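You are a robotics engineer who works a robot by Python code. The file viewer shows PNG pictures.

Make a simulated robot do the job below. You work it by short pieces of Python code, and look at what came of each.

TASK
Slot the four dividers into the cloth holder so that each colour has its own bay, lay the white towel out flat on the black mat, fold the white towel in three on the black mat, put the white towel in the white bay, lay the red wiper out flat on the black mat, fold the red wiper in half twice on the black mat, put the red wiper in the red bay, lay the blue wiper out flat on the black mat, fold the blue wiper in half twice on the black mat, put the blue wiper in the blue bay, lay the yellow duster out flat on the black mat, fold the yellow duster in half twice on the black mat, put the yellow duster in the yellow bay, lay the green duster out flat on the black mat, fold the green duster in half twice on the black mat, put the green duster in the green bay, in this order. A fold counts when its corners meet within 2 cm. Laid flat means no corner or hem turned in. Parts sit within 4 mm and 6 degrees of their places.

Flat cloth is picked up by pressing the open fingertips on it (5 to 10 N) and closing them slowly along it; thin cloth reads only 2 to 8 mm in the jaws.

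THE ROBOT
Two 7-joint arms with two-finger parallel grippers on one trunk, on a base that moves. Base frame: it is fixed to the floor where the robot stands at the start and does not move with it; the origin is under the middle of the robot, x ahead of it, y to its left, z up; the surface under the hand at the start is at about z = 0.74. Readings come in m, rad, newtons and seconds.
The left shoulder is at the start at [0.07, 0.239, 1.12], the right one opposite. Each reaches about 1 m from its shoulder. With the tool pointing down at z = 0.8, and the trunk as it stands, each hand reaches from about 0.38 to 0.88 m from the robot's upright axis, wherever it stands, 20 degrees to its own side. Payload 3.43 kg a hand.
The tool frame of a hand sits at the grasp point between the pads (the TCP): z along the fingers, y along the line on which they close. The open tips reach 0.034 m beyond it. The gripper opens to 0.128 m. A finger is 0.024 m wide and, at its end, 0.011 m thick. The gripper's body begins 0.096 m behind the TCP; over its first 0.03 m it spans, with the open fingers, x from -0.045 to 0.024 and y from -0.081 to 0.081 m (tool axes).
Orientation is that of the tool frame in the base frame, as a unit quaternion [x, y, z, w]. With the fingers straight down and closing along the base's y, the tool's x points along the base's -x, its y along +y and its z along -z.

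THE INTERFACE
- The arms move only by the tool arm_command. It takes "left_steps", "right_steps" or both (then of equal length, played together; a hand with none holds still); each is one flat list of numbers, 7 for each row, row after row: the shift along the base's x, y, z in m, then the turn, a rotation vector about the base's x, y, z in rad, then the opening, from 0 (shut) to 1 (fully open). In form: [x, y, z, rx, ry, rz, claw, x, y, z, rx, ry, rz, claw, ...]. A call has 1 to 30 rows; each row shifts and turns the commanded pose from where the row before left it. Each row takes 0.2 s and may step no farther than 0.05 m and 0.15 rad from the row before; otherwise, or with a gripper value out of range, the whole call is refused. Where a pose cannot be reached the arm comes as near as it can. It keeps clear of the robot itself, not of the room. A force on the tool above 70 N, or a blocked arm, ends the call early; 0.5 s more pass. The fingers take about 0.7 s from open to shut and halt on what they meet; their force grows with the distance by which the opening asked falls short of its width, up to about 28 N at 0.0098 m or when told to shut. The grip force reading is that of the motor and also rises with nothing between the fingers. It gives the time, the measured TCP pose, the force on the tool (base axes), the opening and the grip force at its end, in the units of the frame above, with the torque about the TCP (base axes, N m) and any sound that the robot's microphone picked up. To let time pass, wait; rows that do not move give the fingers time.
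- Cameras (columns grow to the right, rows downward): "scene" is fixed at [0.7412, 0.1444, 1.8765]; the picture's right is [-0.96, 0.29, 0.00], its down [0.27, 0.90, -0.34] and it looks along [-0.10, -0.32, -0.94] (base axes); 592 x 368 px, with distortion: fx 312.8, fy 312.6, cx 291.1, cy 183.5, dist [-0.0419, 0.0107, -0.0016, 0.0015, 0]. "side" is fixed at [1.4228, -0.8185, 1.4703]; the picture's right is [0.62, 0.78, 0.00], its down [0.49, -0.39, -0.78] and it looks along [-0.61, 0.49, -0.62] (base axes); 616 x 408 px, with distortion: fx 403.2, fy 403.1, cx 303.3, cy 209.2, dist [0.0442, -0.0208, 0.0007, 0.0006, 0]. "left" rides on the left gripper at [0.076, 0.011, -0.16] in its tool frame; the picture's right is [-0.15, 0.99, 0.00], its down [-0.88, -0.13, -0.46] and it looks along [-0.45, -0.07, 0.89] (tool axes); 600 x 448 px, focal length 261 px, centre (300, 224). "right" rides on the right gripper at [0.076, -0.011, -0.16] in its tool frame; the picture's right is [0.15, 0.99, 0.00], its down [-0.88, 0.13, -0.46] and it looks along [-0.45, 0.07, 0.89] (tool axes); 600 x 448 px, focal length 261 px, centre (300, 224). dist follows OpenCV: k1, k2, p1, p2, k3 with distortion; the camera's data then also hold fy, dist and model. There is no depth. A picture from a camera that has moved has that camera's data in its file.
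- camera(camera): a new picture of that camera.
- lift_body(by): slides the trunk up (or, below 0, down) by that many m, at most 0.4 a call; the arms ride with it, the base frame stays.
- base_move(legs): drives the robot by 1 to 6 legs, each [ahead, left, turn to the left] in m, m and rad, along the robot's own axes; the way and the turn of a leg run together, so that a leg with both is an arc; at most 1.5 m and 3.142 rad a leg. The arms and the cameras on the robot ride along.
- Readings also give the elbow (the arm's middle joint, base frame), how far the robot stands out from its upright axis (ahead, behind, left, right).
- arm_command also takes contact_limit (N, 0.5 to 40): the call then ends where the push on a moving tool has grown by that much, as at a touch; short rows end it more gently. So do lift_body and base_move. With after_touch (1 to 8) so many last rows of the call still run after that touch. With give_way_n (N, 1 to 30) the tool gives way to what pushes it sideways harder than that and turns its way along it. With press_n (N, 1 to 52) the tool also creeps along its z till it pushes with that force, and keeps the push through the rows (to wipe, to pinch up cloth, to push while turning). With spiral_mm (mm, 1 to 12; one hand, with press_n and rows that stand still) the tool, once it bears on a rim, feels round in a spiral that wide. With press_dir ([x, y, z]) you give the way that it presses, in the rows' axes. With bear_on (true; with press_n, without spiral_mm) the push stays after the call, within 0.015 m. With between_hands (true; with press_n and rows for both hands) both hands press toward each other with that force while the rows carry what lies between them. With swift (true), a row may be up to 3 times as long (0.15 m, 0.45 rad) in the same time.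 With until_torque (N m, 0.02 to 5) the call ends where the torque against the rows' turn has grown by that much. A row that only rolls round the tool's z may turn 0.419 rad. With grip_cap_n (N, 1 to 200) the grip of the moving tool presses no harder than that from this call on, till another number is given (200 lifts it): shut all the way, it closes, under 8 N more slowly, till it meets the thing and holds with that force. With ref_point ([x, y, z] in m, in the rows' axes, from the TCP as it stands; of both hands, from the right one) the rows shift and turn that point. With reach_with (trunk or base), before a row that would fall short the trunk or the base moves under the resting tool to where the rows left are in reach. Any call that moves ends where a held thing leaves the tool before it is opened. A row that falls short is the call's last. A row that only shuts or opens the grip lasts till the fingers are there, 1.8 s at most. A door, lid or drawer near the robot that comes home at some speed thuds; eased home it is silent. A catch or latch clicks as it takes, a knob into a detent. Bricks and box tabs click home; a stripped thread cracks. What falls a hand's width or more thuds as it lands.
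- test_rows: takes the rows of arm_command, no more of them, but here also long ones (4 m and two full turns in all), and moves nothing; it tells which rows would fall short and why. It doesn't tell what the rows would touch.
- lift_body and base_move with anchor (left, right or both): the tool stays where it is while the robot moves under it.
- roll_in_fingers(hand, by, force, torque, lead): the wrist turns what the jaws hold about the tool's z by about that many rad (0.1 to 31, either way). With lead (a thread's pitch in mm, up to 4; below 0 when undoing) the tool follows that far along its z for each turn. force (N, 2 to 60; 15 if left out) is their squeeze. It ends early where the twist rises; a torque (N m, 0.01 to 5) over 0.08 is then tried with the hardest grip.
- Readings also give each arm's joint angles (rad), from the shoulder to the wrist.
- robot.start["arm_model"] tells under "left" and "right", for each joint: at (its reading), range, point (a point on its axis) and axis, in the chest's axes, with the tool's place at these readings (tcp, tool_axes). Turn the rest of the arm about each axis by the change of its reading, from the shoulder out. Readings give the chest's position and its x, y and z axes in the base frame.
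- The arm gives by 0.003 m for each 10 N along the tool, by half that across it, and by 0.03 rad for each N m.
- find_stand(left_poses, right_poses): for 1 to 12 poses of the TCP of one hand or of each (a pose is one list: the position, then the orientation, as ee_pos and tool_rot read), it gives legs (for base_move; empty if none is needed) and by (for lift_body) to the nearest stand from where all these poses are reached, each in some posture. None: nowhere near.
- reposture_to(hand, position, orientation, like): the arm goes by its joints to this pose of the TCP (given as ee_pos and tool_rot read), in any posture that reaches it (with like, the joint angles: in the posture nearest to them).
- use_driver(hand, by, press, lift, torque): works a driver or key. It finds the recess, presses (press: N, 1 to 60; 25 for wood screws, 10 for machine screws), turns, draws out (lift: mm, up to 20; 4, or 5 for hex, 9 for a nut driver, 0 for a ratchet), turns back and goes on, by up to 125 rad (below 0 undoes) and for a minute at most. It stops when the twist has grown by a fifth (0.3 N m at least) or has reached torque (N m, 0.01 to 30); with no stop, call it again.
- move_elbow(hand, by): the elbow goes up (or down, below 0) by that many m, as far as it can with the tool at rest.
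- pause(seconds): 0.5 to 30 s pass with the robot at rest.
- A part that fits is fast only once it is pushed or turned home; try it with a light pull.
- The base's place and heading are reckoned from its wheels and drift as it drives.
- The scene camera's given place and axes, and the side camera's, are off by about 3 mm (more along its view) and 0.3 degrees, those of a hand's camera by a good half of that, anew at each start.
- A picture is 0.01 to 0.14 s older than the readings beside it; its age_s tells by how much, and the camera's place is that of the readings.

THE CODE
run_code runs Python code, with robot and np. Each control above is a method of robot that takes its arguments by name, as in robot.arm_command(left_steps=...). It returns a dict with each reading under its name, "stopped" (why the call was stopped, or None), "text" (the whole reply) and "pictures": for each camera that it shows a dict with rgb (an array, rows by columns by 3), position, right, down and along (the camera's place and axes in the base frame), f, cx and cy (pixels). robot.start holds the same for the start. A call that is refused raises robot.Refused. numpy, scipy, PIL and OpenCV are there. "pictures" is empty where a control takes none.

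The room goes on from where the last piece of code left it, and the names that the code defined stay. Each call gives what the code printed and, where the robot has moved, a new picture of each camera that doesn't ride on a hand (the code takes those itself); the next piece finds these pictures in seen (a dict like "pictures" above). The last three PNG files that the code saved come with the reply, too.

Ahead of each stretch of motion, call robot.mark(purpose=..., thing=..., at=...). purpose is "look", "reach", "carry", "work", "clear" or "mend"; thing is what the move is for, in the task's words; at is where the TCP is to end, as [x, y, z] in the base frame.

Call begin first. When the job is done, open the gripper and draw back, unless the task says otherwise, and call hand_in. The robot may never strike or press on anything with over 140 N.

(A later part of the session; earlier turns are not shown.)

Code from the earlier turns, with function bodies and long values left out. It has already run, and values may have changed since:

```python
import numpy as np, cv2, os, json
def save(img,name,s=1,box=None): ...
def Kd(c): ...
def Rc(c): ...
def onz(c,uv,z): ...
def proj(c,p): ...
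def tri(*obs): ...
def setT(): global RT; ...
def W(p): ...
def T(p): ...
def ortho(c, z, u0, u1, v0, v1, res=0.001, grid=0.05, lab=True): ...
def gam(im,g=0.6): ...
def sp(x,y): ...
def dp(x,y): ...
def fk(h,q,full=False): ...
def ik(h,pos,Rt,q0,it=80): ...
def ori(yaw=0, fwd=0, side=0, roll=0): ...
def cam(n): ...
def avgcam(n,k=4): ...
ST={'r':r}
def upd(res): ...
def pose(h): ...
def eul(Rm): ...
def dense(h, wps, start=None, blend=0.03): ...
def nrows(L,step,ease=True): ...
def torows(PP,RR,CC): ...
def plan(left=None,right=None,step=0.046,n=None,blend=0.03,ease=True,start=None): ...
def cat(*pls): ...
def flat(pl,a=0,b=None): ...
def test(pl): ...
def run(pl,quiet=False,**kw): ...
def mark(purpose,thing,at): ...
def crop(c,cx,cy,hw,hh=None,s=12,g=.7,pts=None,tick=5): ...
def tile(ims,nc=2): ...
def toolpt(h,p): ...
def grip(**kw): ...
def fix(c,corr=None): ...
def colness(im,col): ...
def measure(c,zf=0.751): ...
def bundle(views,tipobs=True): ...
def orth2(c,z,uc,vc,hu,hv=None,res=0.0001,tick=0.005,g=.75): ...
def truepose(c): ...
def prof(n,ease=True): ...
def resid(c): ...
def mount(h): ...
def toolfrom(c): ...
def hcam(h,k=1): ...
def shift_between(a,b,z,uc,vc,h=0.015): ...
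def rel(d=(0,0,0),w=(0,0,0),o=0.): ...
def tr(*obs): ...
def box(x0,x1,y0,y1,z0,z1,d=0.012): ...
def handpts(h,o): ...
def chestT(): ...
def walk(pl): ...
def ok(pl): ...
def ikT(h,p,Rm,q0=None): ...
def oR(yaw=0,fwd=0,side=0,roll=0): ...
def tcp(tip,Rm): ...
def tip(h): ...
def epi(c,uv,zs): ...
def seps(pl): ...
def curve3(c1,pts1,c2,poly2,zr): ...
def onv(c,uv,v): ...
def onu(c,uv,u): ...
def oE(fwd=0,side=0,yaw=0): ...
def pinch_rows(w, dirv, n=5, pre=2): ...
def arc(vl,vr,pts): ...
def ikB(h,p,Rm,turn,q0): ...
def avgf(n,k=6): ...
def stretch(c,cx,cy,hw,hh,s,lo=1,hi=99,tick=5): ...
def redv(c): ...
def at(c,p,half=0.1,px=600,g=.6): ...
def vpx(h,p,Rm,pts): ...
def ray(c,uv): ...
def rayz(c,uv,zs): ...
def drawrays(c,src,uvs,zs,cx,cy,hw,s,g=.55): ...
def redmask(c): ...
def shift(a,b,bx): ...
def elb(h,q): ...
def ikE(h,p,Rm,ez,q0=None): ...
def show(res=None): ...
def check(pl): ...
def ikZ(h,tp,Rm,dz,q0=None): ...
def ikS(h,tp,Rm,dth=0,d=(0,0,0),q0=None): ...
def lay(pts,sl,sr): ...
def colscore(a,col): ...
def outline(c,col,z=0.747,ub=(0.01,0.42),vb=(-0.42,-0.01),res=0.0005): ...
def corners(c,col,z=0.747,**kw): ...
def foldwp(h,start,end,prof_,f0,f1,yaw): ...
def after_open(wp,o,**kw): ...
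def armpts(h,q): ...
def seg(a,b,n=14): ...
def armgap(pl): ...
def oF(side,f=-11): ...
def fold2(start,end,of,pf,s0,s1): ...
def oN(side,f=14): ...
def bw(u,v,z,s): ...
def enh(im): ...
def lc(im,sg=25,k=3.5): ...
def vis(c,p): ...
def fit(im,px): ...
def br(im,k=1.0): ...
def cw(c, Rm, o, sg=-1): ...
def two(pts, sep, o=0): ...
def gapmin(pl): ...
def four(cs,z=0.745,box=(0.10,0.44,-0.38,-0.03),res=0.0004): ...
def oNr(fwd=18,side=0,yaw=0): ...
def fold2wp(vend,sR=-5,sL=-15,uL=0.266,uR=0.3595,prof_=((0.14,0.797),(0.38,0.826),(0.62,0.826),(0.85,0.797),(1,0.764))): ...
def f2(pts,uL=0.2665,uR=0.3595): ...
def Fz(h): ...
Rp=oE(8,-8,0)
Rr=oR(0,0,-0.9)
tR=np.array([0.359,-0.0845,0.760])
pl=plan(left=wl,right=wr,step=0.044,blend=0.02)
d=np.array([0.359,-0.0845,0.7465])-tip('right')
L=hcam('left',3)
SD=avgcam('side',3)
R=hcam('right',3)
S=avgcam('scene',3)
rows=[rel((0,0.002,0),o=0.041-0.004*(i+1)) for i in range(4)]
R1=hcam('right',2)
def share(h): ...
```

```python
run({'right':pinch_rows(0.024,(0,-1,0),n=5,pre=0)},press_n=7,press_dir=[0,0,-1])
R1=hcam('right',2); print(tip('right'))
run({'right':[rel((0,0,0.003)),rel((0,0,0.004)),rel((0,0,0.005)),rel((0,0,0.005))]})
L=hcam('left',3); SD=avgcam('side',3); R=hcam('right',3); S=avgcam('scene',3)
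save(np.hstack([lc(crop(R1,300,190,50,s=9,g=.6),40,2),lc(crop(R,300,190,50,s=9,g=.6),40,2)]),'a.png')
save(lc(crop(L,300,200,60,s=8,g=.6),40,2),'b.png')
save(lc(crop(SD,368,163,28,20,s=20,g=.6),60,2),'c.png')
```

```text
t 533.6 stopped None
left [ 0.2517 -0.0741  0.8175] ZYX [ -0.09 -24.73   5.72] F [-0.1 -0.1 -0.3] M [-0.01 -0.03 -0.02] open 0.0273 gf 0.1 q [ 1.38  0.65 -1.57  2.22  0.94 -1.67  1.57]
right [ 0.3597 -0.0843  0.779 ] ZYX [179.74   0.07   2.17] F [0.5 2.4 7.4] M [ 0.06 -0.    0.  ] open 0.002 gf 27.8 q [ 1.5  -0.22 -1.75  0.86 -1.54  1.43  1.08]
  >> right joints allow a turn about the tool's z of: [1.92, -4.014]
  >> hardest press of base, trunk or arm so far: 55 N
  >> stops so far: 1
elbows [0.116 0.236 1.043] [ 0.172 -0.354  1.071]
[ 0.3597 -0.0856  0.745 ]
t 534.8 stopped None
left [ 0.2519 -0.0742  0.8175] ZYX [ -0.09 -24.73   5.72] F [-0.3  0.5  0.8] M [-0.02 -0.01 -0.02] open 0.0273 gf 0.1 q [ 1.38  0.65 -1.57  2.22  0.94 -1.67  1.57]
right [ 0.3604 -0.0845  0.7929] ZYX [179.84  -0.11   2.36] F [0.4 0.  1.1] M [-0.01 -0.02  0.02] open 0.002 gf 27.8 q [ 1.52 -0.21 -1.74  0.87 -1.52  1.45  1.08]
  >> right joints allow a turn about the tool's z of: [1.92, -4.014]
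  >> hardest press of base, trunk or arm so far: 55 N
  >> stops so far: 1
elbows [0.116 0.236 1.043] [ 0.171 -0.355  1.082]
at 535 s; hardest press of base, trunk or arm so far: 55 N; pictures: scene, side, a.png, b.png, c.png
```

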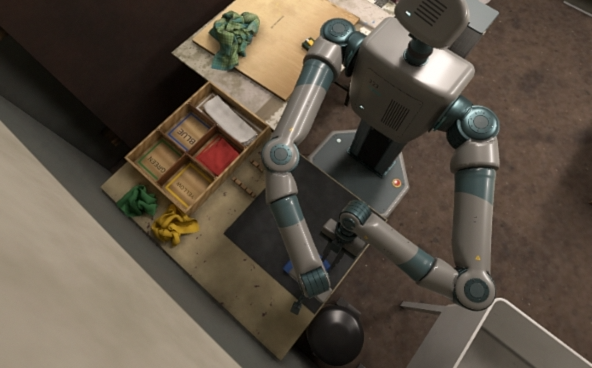

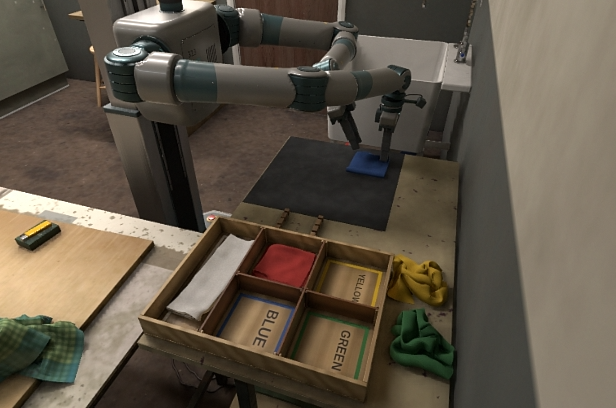

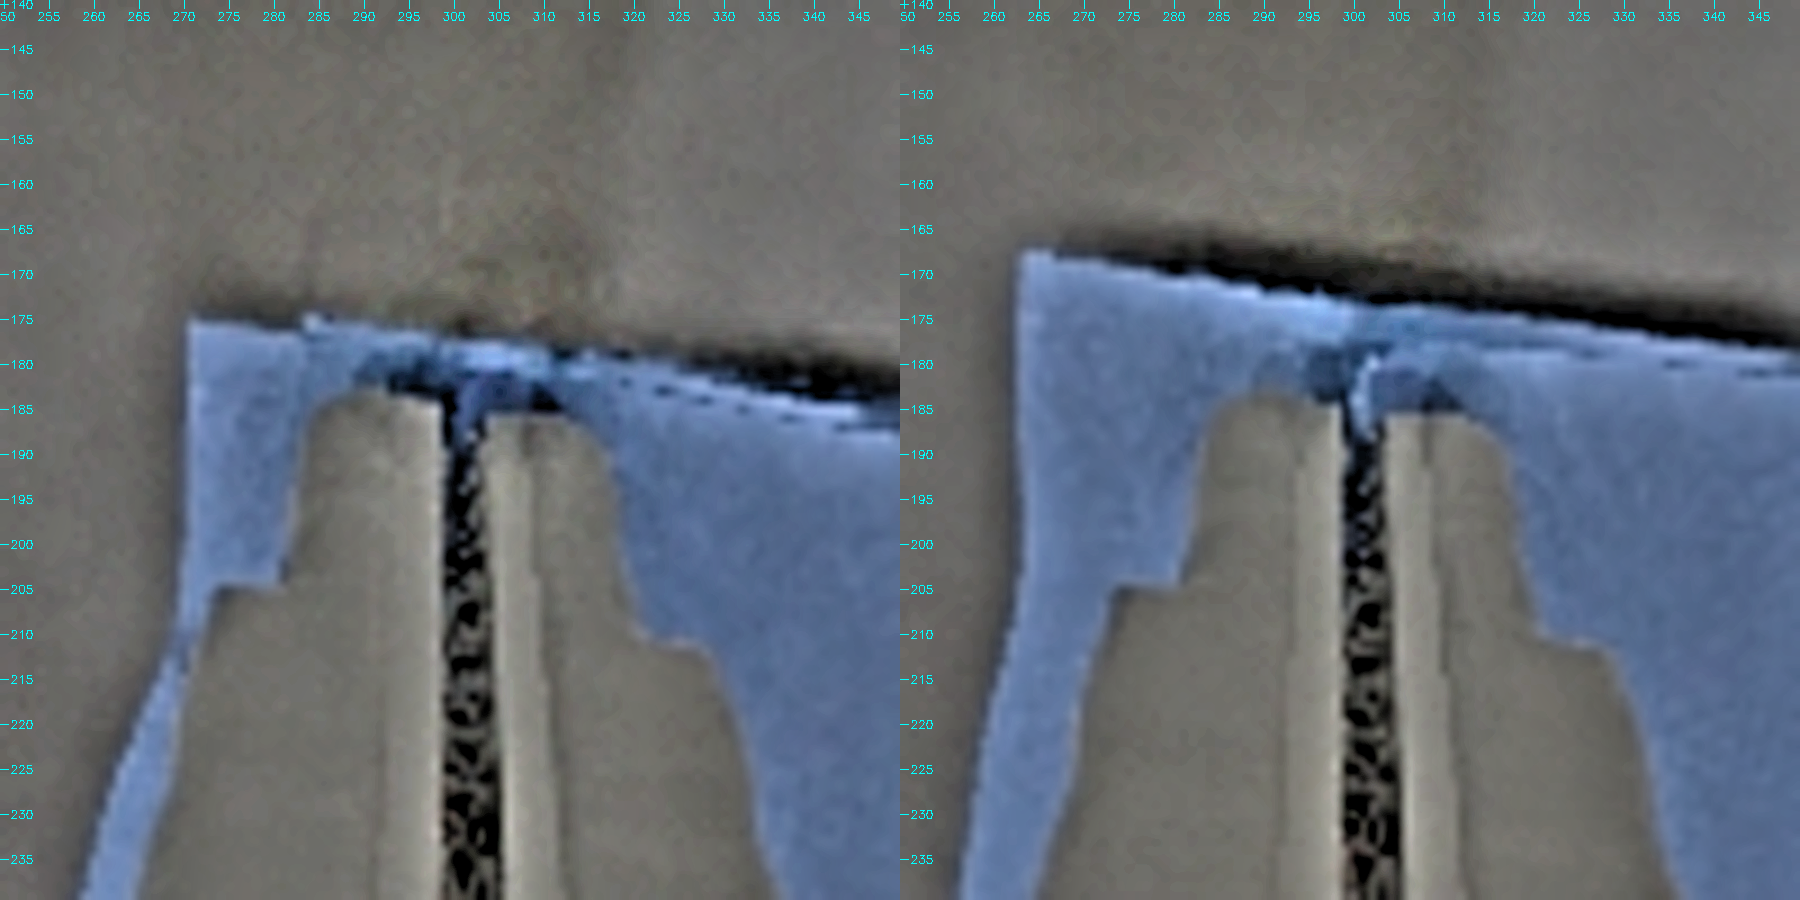

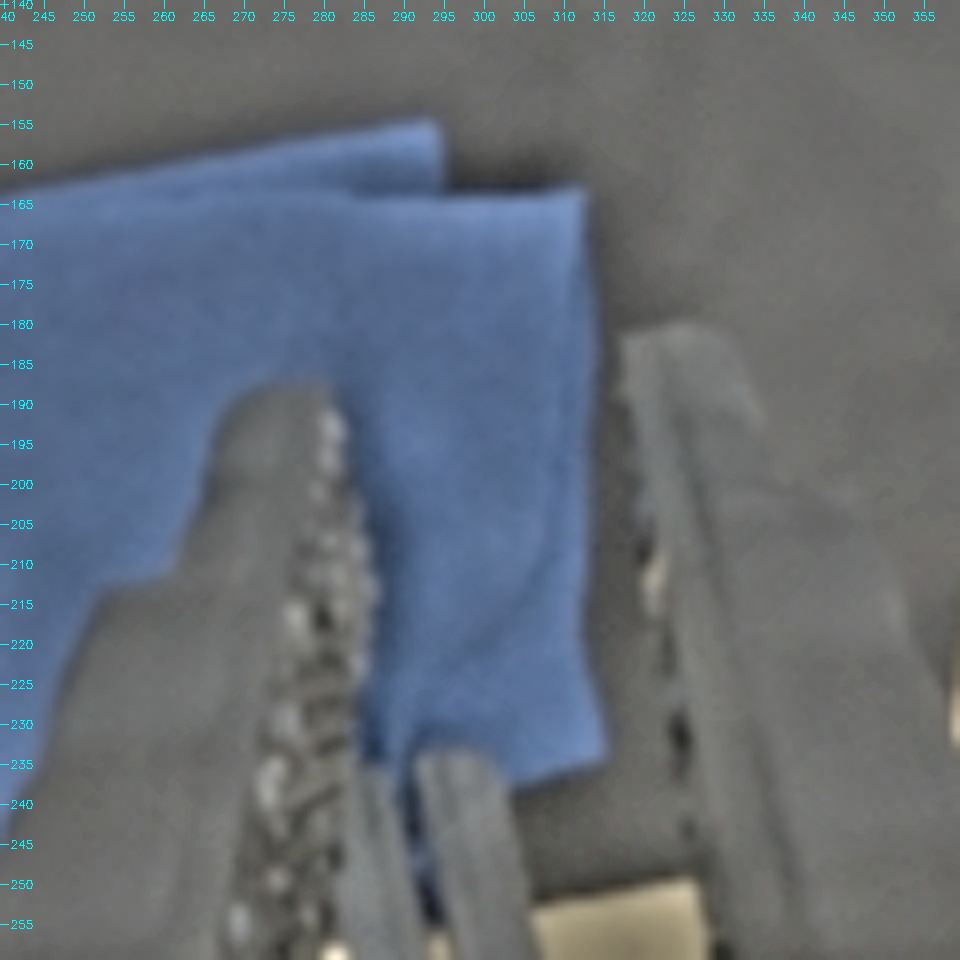

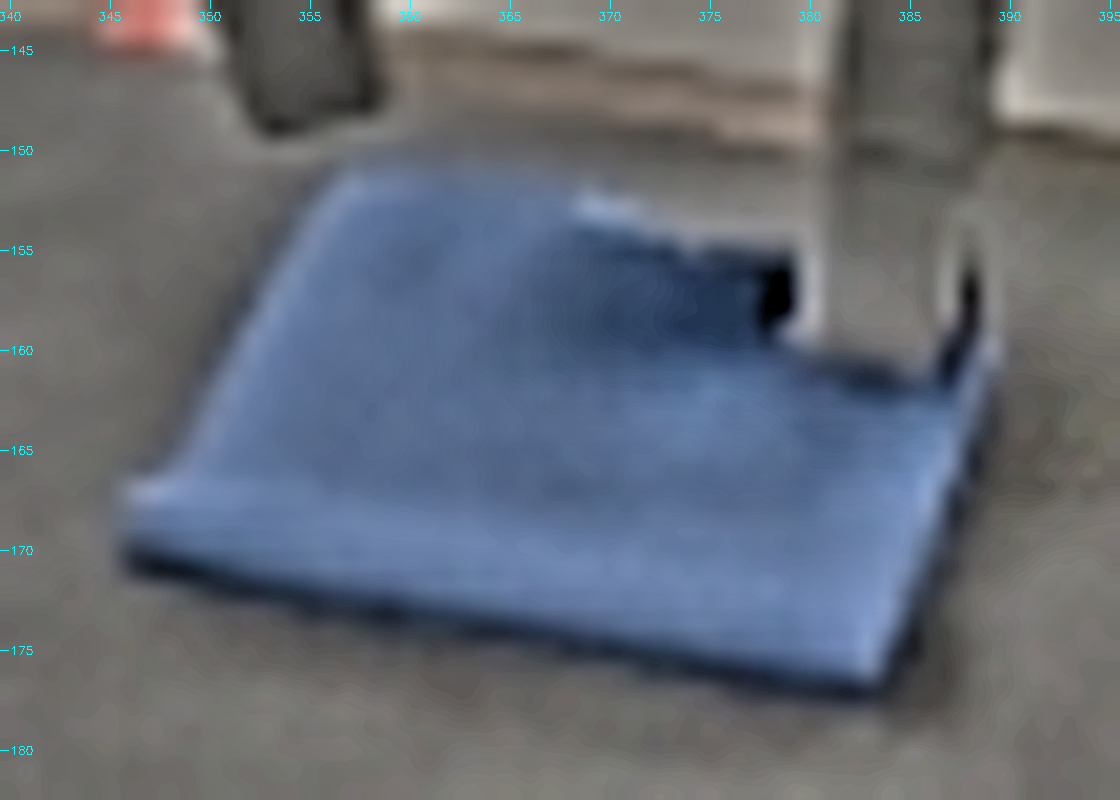

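```python
Rr=oR(0,0,-6); Rl=oNr(27,0)
tR=np.array([0.355,-0.113,0.7485]); tL=np.array([0.2785,-0.110,0.7525])
t0=tip('right')
wr=[(tcp((0.360,-0.089,0.7505),oR(0,0,-3)),oR(0,0,-3),0),(tcp(tR+[0,0,0.001],Rr),Rr,0)]
wl=[(tcp(tL+[-0.004,0.008,0.018],Rl),Rl,0.004),(tcp(tL,Rl),Rl,0.003)]
pl=plan(left=wl,right=wr,step=0.014,blend=0.006)
print(len(pl['right']),ok(pl),armgap(pl),gapmin(pl))
mark('mend','blue wiper',wr[-1][0])
run(pl)
print(tip('left'),tip('right'))
L=hcam('left',3); SD=avgcam('side',3); R=hcam('right',3); S=avgcam('scene',3)
save(four([S,SD,L,R],z=0.746,box=(0.22,0.42,-0.22,-0.02),res=0.0004),'b.png')
save(lc(crop(R,300,190,90,40,s=7,g=.6,tick=10),40,2),'a.png')
```

```text
hands apart (0.05, 5) max u {'left': 0.289, 'right': 0.461} body z {'left': 0.855, 'right': 0.87} finger z {'left': 0.747, 'right': 0.748}
 | left elbow z>=1.01 margin (0.32, 4) q [ 1.31  0.61 -1.59  2.15  0.82 -1.55  1.56] | right elbow z>=1.08 margin (0.18, 2) q [ 1.52 -0.18 -1.78  0.92 -1.54  1.47  1.1 ]
rows 5 | every row is in reach
5 True [0.155 0.154 0.154 0.157 0.154 0.152] 0.05043415260952785
t 537.1 stopped None
left [ 0.2618 -0.1093  0.782 ] ZYX [  0.17 -27.27   0.24] F [-0.6 -0.2 -0.3] M [ 0.04 -0.04 -0.02] open 0.0 gf 16.5 q [ 1.3   0.61 -1.58  2.17  0.81 -1.57  1.57]
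right [ 0.3547 -0.1113  0.7836] ZYX [179.77  -0.03   5.73] F [0.3 0.3 0.5] M [ 0.01 -0.01  0.  ] open 0.0022 gf 27.7 q [ 1.52 -0.18 -1.78  0.94 -1.54  1.47  1.12]
  >> left joints allow a turn about the tool's z of: [5.236, -2.094]
  >> right joints allow a turn about the tool's z of: [1.92, -4.014]
  >> hardest press of base, trunk or arm so far: 55 N
  >> stops so far: 1
elbows [0.118 0.223 1.008] [ 0.175 -0.37   1.083]
[ 0.2774 -0.1091  0.7518] [ 0.3547 -0.1146  0.7498]
at 537 s; hardest press of base, trunk or arm so far: 55 N; pictures: scene, side, b.png, a.png
```

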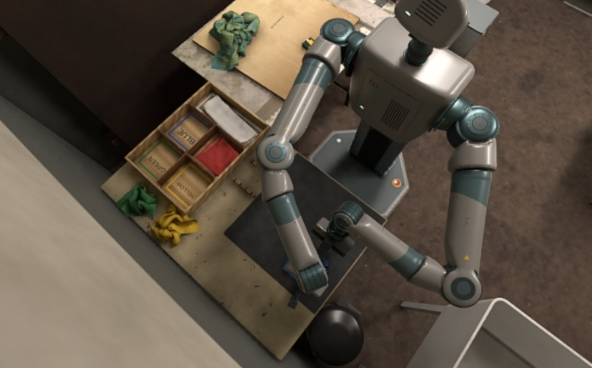

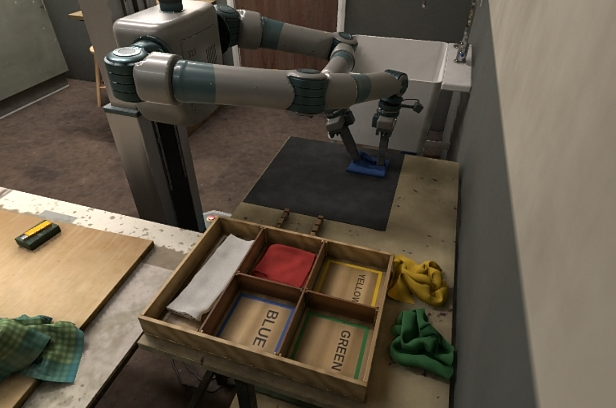

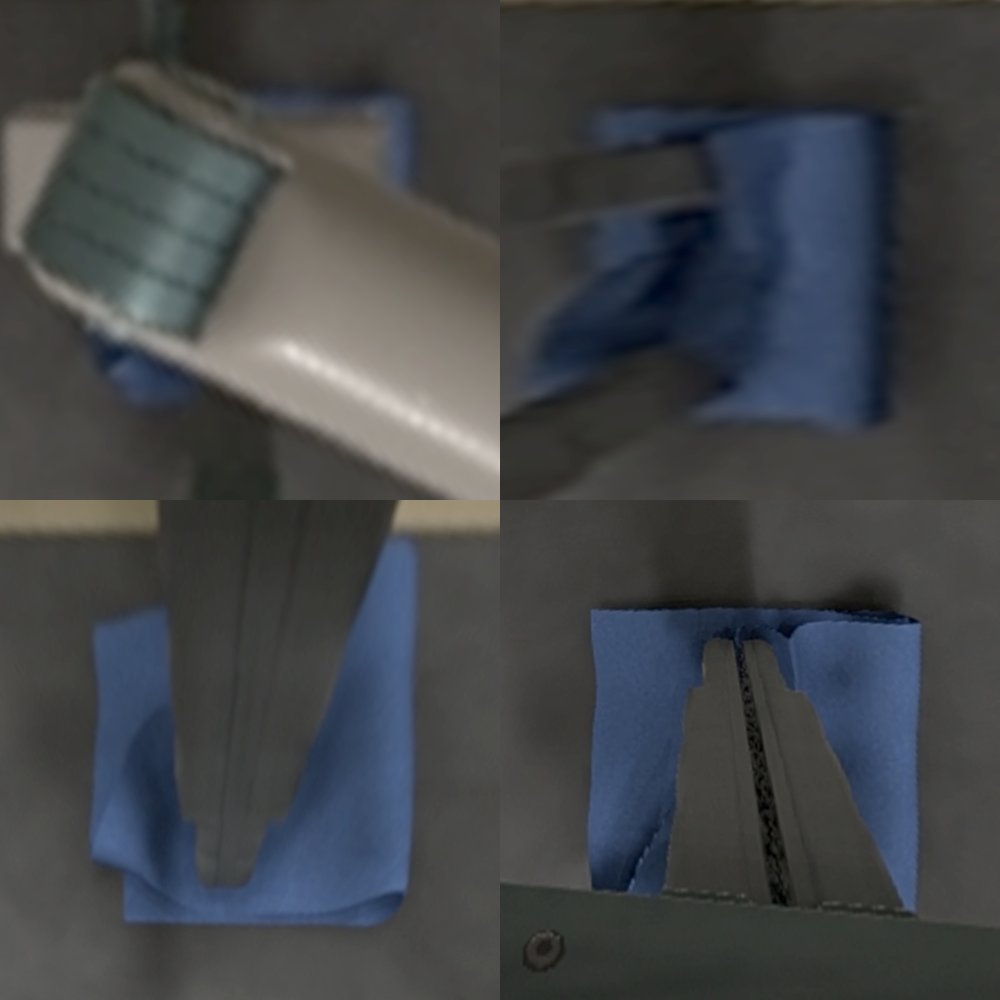

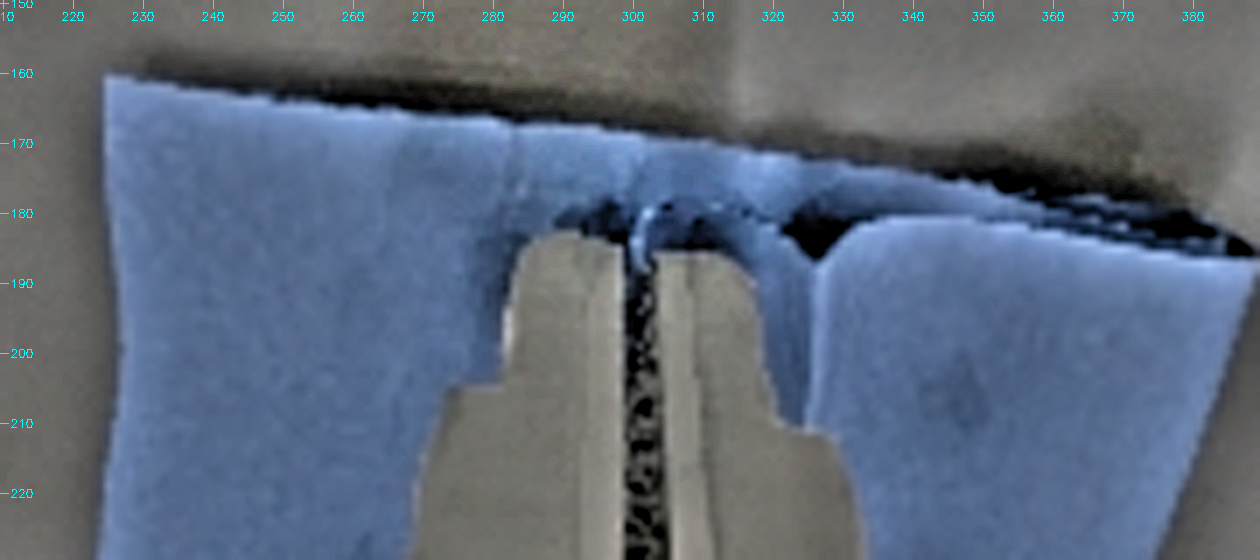

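```python
for i in range(3):
    run({'left':[rel(o=0.003)]*3,'right':[rel(o=0)]*3},quiet=True,press_n=4,press_dir=[0,0,-1])
    print(Fz('left'),Fz('right'),tip('left'),tip('right'))
    if min(Fz('left'),Fz('right'))>1.5: break
print(share('right'))
mark('mend','blue wiper',pose('right')[0]+[0,-0.017,0])
run({'left':[rel((-0.0004,-0.003,0),o=0.003)]*5,'right':[rel((0,-0.0034,0),o=0)]*5},press_n=3.5,press_dir=[0,0,-1])
print(tip('left'),tip('right'))
L=hcam('left',3); SD=avgcam('side',3); R=hcam('right',3); S=avgcam('scene',3)
save(four([S,SD,L,R],z=0.746,box=(0.22,0.42,-0.22,-0.02),res=0.0004),'b.png')
save(lc(crop(R,290,190,90,40,s=7,g=.6,tick=10),40,2),'a.png')
```

```text
4.5 1.4 [ 0.2776 -0.1083  0.7493] [ 0.3552 -0.1141  0.7446]
3.2 5.4 [ 0.2773 -0.1083  0.7494] [ 0.3552 -0.114   0.7442]
{'F': array([1.3, 0.3, 5.4]), 'du': np.float64(0.0097), 'dv': np.float64(0.0117)}
t 541.6 stopped None
left [ 0.2591 -0.1233  0.7796] ZYX [  0.21 -27.45   0.05] F [0.3 1.6 2.6] M [ 0.04 -0.04  0.  ] open 0.0037 gf 0.1 q [ 1.29  0.58 -1.58  2.17  0.8  -1.58  1.59]
right [ 0.3548 -0.1252  0.7793] ZYX [179.88   0.03   5.51] F [-0.7  2.2  4. ] M [ 0.07 -0.04  0.02] open 0.0022 gf 28.0 q [ 1.52 -0.13 -1.78  1.   -1.55  1.46  1.13]
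  >> left joints allow a turn about the tool's z of: [5.236, -1.92]
  >> right joints allow a turn about the tool's z of: [1.92, -4.014]
  >> hardest press of base, trunk or arm so far: 55 N
  >> stops so far: 1
elbows [0.125 0.212 1.   ] [ 0.175 -0.387  1.079]
[ 0.2748 -0.1232  0.7494] [ 0.3548 -0.1284  0.7455]
at 542 s; hardest press of base, trunk or arm so far: 55 N; pictures: scene, side, b.png, a.png
```

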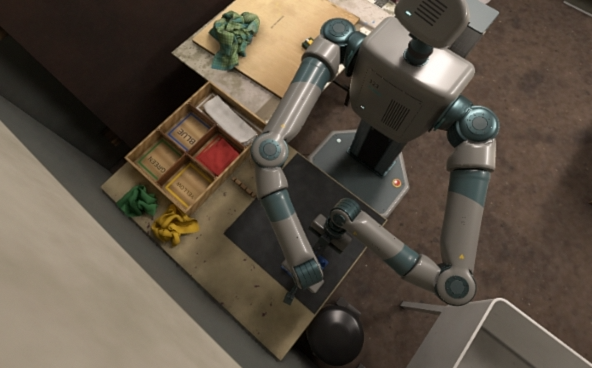

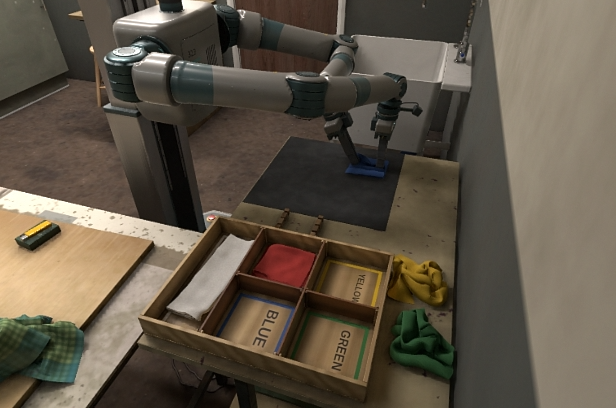

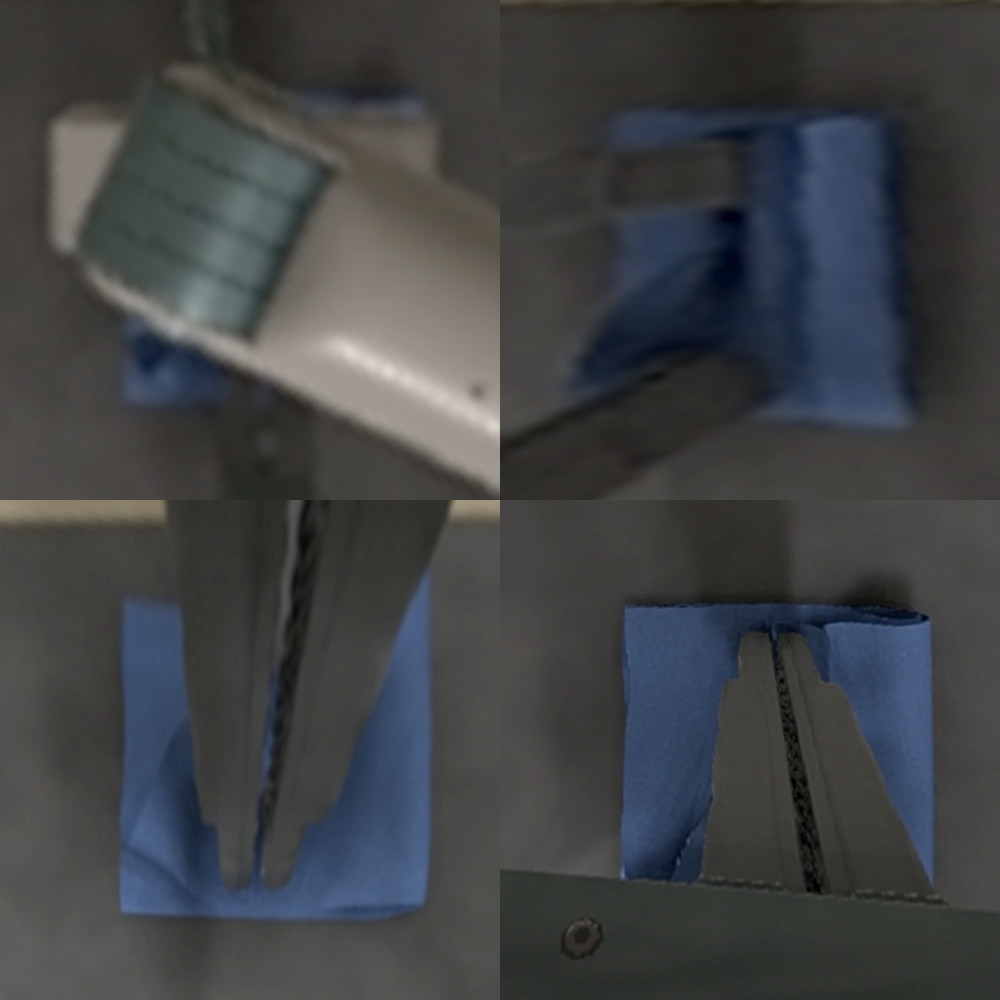

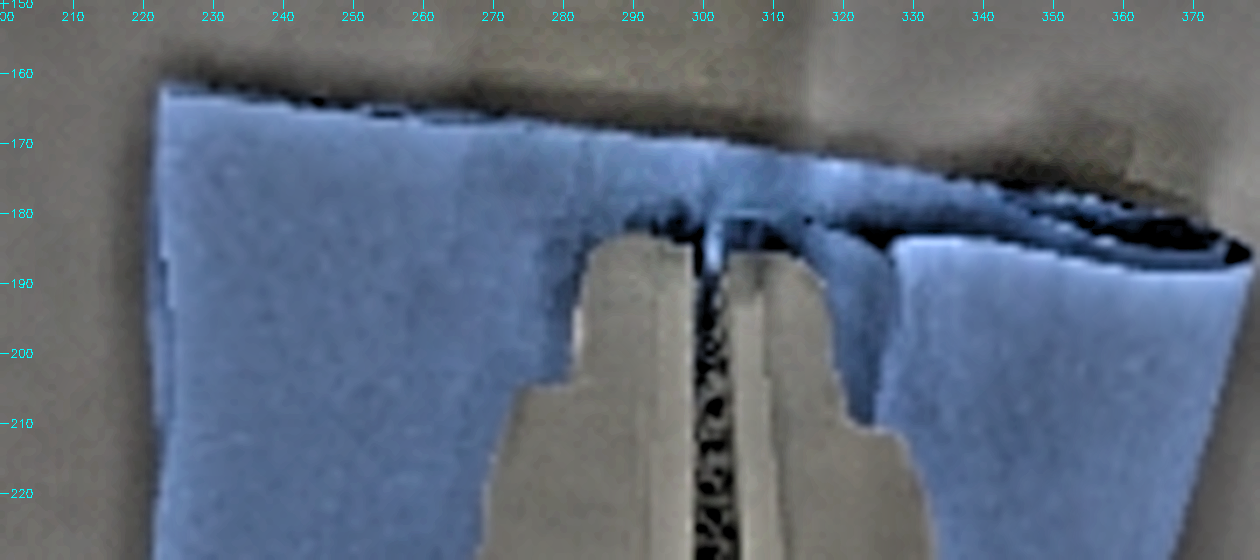

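```python
Rr=oR(0,0,-6)
wr=[(tcp((0.356,-0.125,0.7515),Rr),Rr,0),(tcp((0.3595,-0.101,0.7505),Rr),Rr,0)]
pl=plan(right=wr,step=0.010,blend=0.004)
pp=cat(pl,{'left':[rel(o=0.003)]}); print(len(pl['right']),ok(pl),armgap(pp))
mark('mend','blue wiper',wr[-1][0])
run(pl,quiet=True); print(tip('right'))
R1=hcam('right',2); SD1=avgcam('side',3)
save(lc(crop(R1,310,190,90,40,s=7,g=.6,tick=10),40,2),'a.png')
save(lc(crop(SD1,368,163,28,20,s=20,g=.6),60,2),'c.png')
save(gam(ortho(fix(R1),0.746,0.30,0.40,-0.21,-0.04,0.0002,0.01),.6),'b.png')
```

```text
hands apart (0.055, 0) max u {'left': 0.286, 'right': 0.46} body z {'left': 0.851, 'right': 0.867} finger z {'left': 0.744, 'right': 0.744}
 | right elbow z>=1.08 margin (0.17, 2) q [ 1.51 -0.23 -1.77  0.83 -1.54  1.48  1.06]
rows 5 | every row is in reach
5 True [0.156 0.158 0.16  0.16  0.155 0.152 0.152]
[ 0.3592 -0.1036  0.749 ]
at 543 s; hardest press of base, trunk or arm so far: 55 N; pictures: scene, side, a.png, c.png, b.png
```

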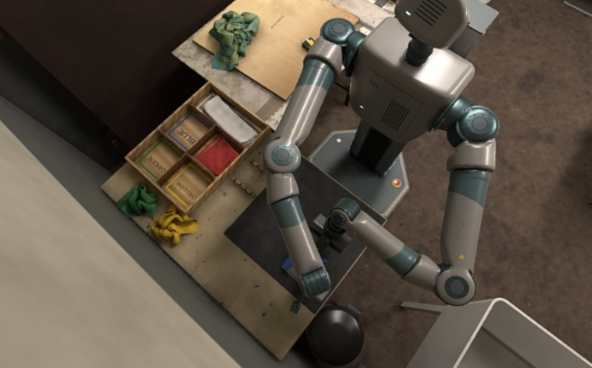

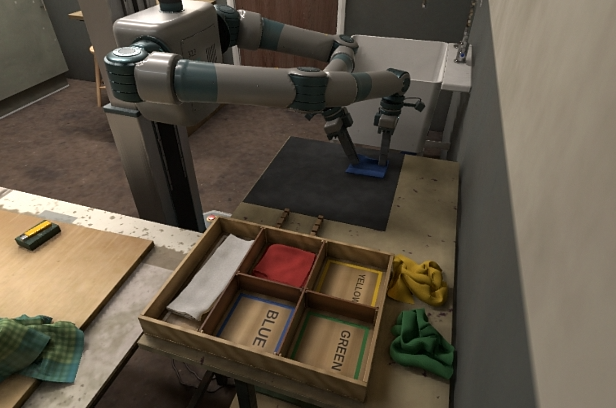

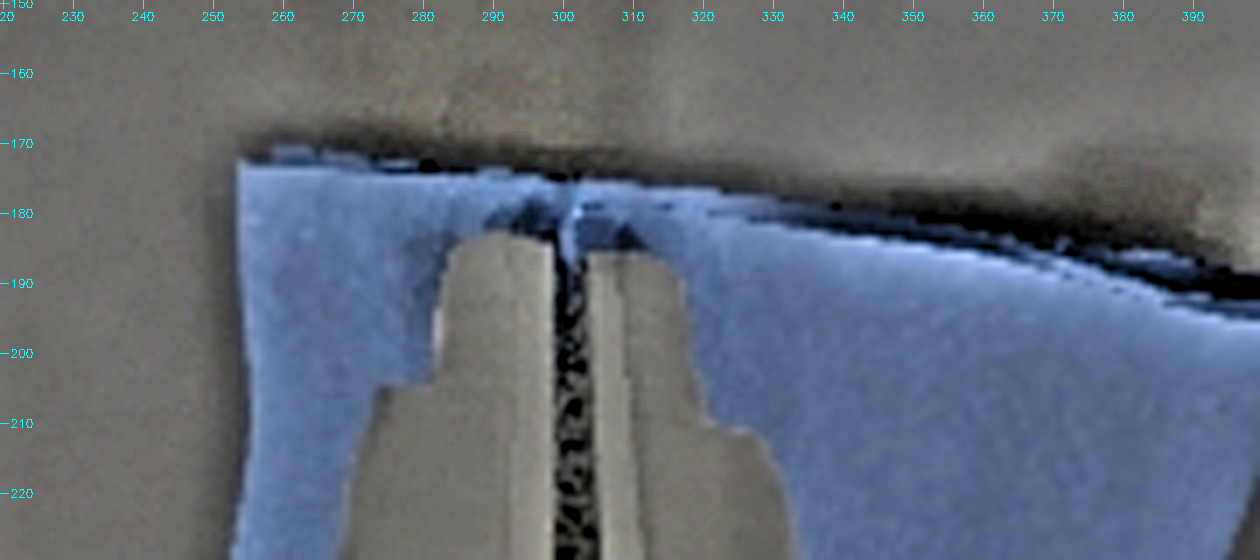

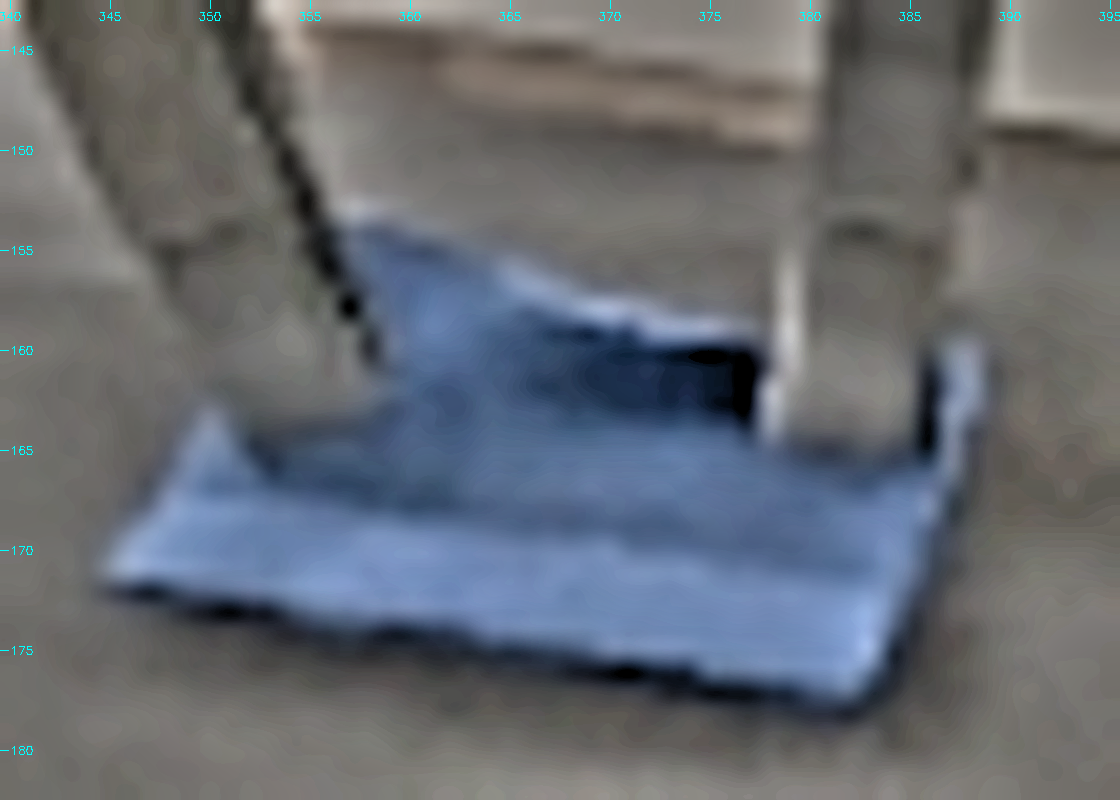

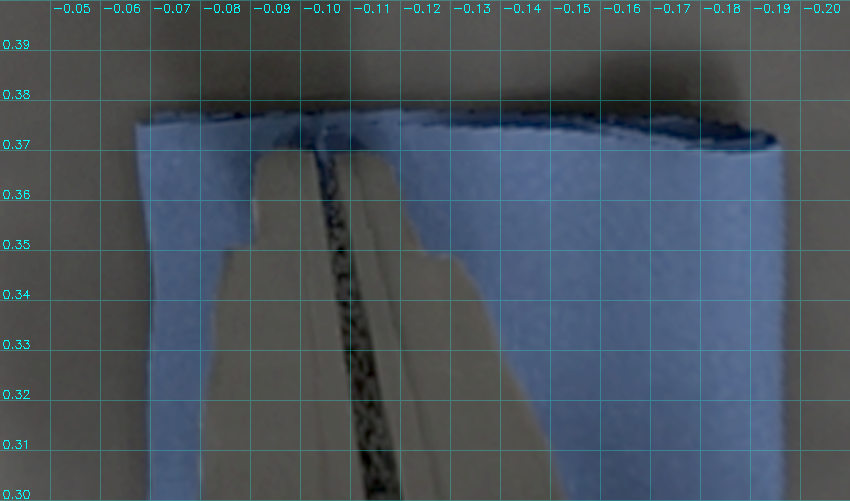

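```python
mark('clear','blue wiper',pose('right')[0]+[0,0.02,0.04])
run({'right':[rel((0,0.005,0.001),o=0),rel((0,0.004,0.001),o=0.012),rel((0,0.007,0.002),o=0.026)]},quiet=True)
Rl=oNr(27,0); tl=tip('left'); t0=tip('right')
wl=[(tcp(tl+[-0.003,0.002,0.03],Rl),Rl,0.004),(tcp((0.21,-0.04,0.83),ori(0,18,-4,-35)),ori(0,18,-4,-35),0.02),(np.array([0.17,0.09,0.88]),Rp,0.03)]
wr=[(tcp(t0+[0,0.004,0.03],oR(0,0,-4)),oR(0,0,-4),0.028),(tcp((0.335,-0.13,0.81),oR(0,0,2)),oR(0,0,2),0.034)]
pl=plan(left=wl,right=wr,step=0.046,blend=0.02)
print(len(pl['right']),ok(pl),armgap(pl).min(),gapmin(pl))
run(pl)
L=hcam('left',3); SD=avgcam('side',3); R=hcam('right',3); S=avgcam('scene',3)
save(four([S,SD,L,R],z=0.746,box=(0.22,0.42,-0.24,0.0),res=0.0004),'b.png')
save(lc(at(R,(0.35,-0.09,0.745),0.055,900),60,2),'a.png')
save(lc(at(L,(0.32,-0.1,0.75),0.09,900),60,2),'c.png')
```

```text
hands apart (0.06, 7) max u {'left': 0.285, 'right': 0.461} body z {'left': 0.851, 'right': 0.872} finger z {'left': 0.744, 'right': 0.749}
 | left elbow z>=1.00 margin (0.17, 4) q [ 1.59  1.22 -1.57  2.26  1.53 -1.39 -0.53] | right elbow z>=1.08 margin (0.12, 2) q [ 1.59  0.   -1.69  1.22 -1.5   1.43  1.21]
rows 14 | every row is in reach
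14 True 0.138 0.05986101816762306
t 548.0 stopped None
left [0.1712 0.0893 0.8783] ZYX [-91.29  -7.94   8.46] F [-0.5  0.5  0.6] M [-0.01 -0.02 -0.01] open 0.0298 gf 0.1 q [ 1.58  1.23 -1.56  2.28  1.52 -1.39 -0.52]
right [ 0.3364 -0.1326  0.8443] ZYX [-179.91    0.2    -1.86] F [0.4 0.1 0.7] M [-0.01 -0.02  0.  ] open 0.0343 gf 0.1 q [ 1.6   0.   -1.69  1.24 -1.5   1.44  1.22]
  >> left joints allow a turn about the tool's z of: [2.443, -3.491]
  >> right joints allow a turn about the tool's z of: [1.745, -4.189]
  >> hardest press of base, trunk or arm so far: 55 N
  >> stops so far: 1
elbows [-0.062  0.396  1.108] [ 0.183 -0.447  1.114]
at 548 s; hardest press of base, trunk or arm so far: 55 N; pictures: scene, side, b.png, a.png, c.png
```

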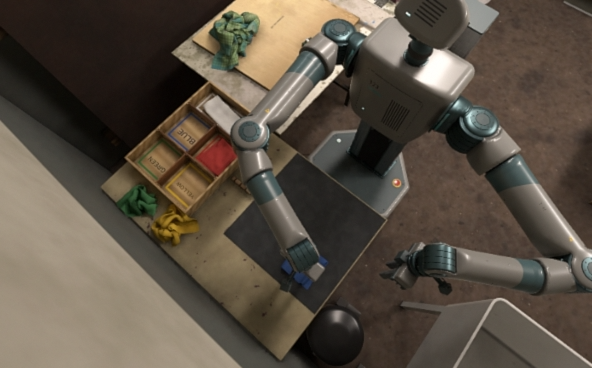

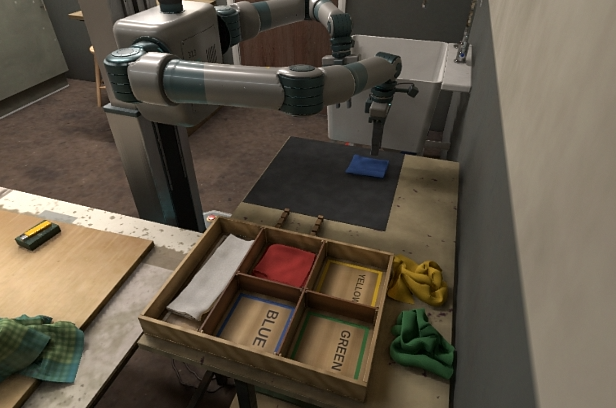

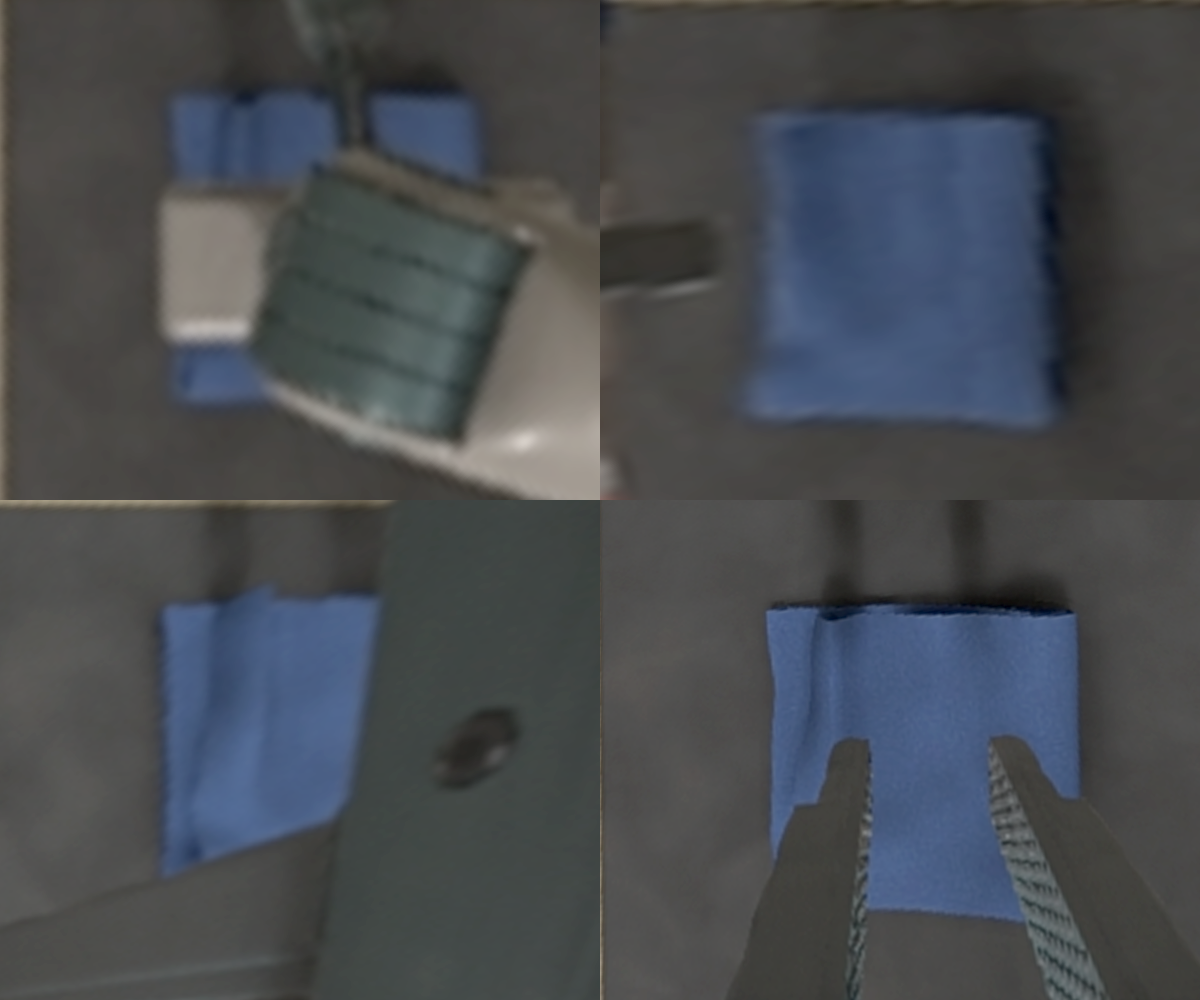

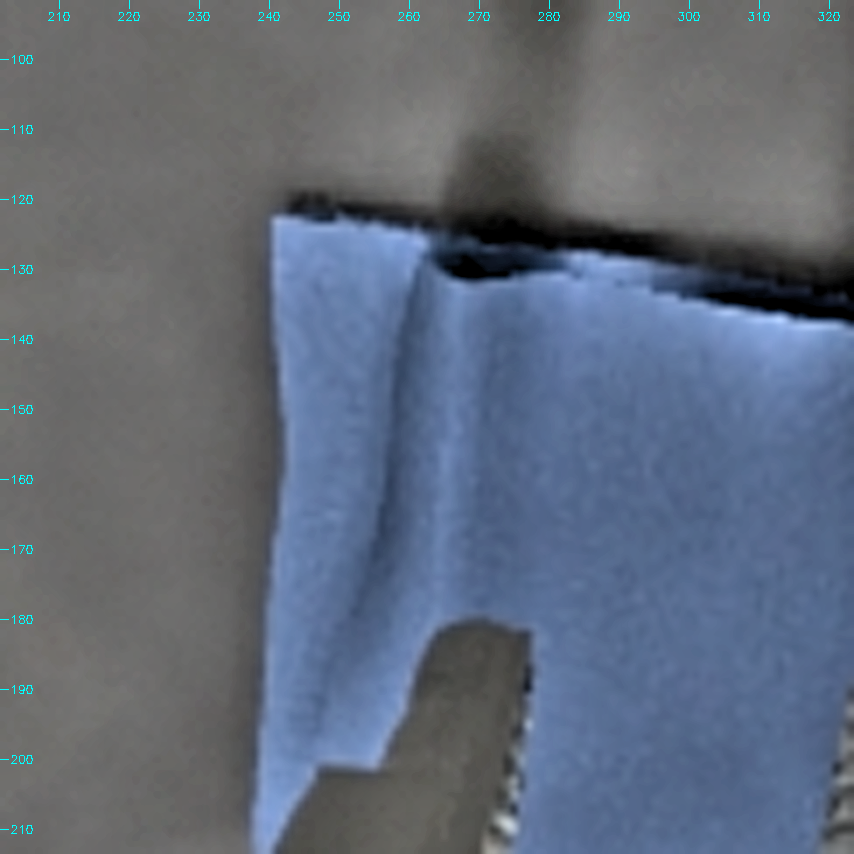

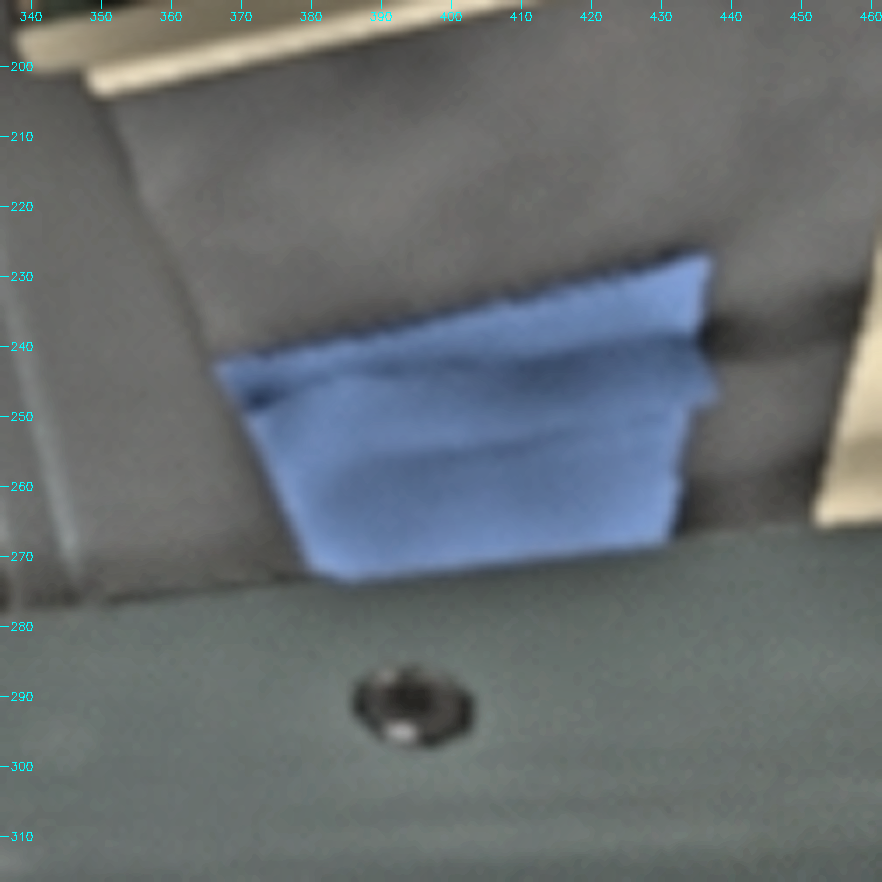

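```python
print(tr((R,(263,128)),(L,(435,240))), tr((R,(268,132)),(L,(438,247))))
Rr=oR(0,0,5)
t1=np.array([0.360,-0.0845,0.7475])
wr=[(tcp(t1+[-0.002,0.002,0.028],Rr),Rr,0.004),(tcp(t1+[0,0.003,0.012],Rr),Rr,0.003),(tcp(t1,Rr),Rr,0.003)]
pl=plan(right=wr,step=0.02,blend=0.008); print(len(pl['right']),ok(pl))
mark('mend','blue wiper',wr[-1][0])
run(pl,quiet=True)
for i in range(3):
    run({'right':[rel(o=0.003)]*3},quiet=True,press_n=4,press_dir=[0,0,-1])
    if Fz('right')>1.5: break
print(share('right'),tip('right'))
R1=hcam('right',2); L1=hcam('left',2)
save(lc(crop(R1,310,190,60,40,s=9,g=.6,tick=10),40,2),'a.png')
save(lc(at(L1,(0.34,-0.1,0.75),0.07,900),60,2),'c.png')
```

```text
(array([ 0.3754, -0.0877,  0.7496]), [0.89, 0.54]) (array([ 0.3745, -0.0936,  0.7596]), [1.43, 0.84])
hands apart (0.107, 4) max u {'left': 0.24, 'right': 0.46} body z {'left': 0.956, 'right': 0.87} finger z {'left': 0.839, 'right': 0.746}
 | right elbow z>=1.07 margin (0.28, 2) q [ 1.49 -0.12 -1.7   0.97 -1.53  1.35  1.08]
rows 6 | every row is in reach
6 True
{'F': array([ 0.2, -1.2,  5. ]), 'du': np.float64(-0.008), 'dv': np.float64(-0.0121)} [ 0.3577 -0.0828  0.7452]
at 551 s; hardest press of base, trunk or arm so far: 55 N; pictures: scene, side, a.png, c.png
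```

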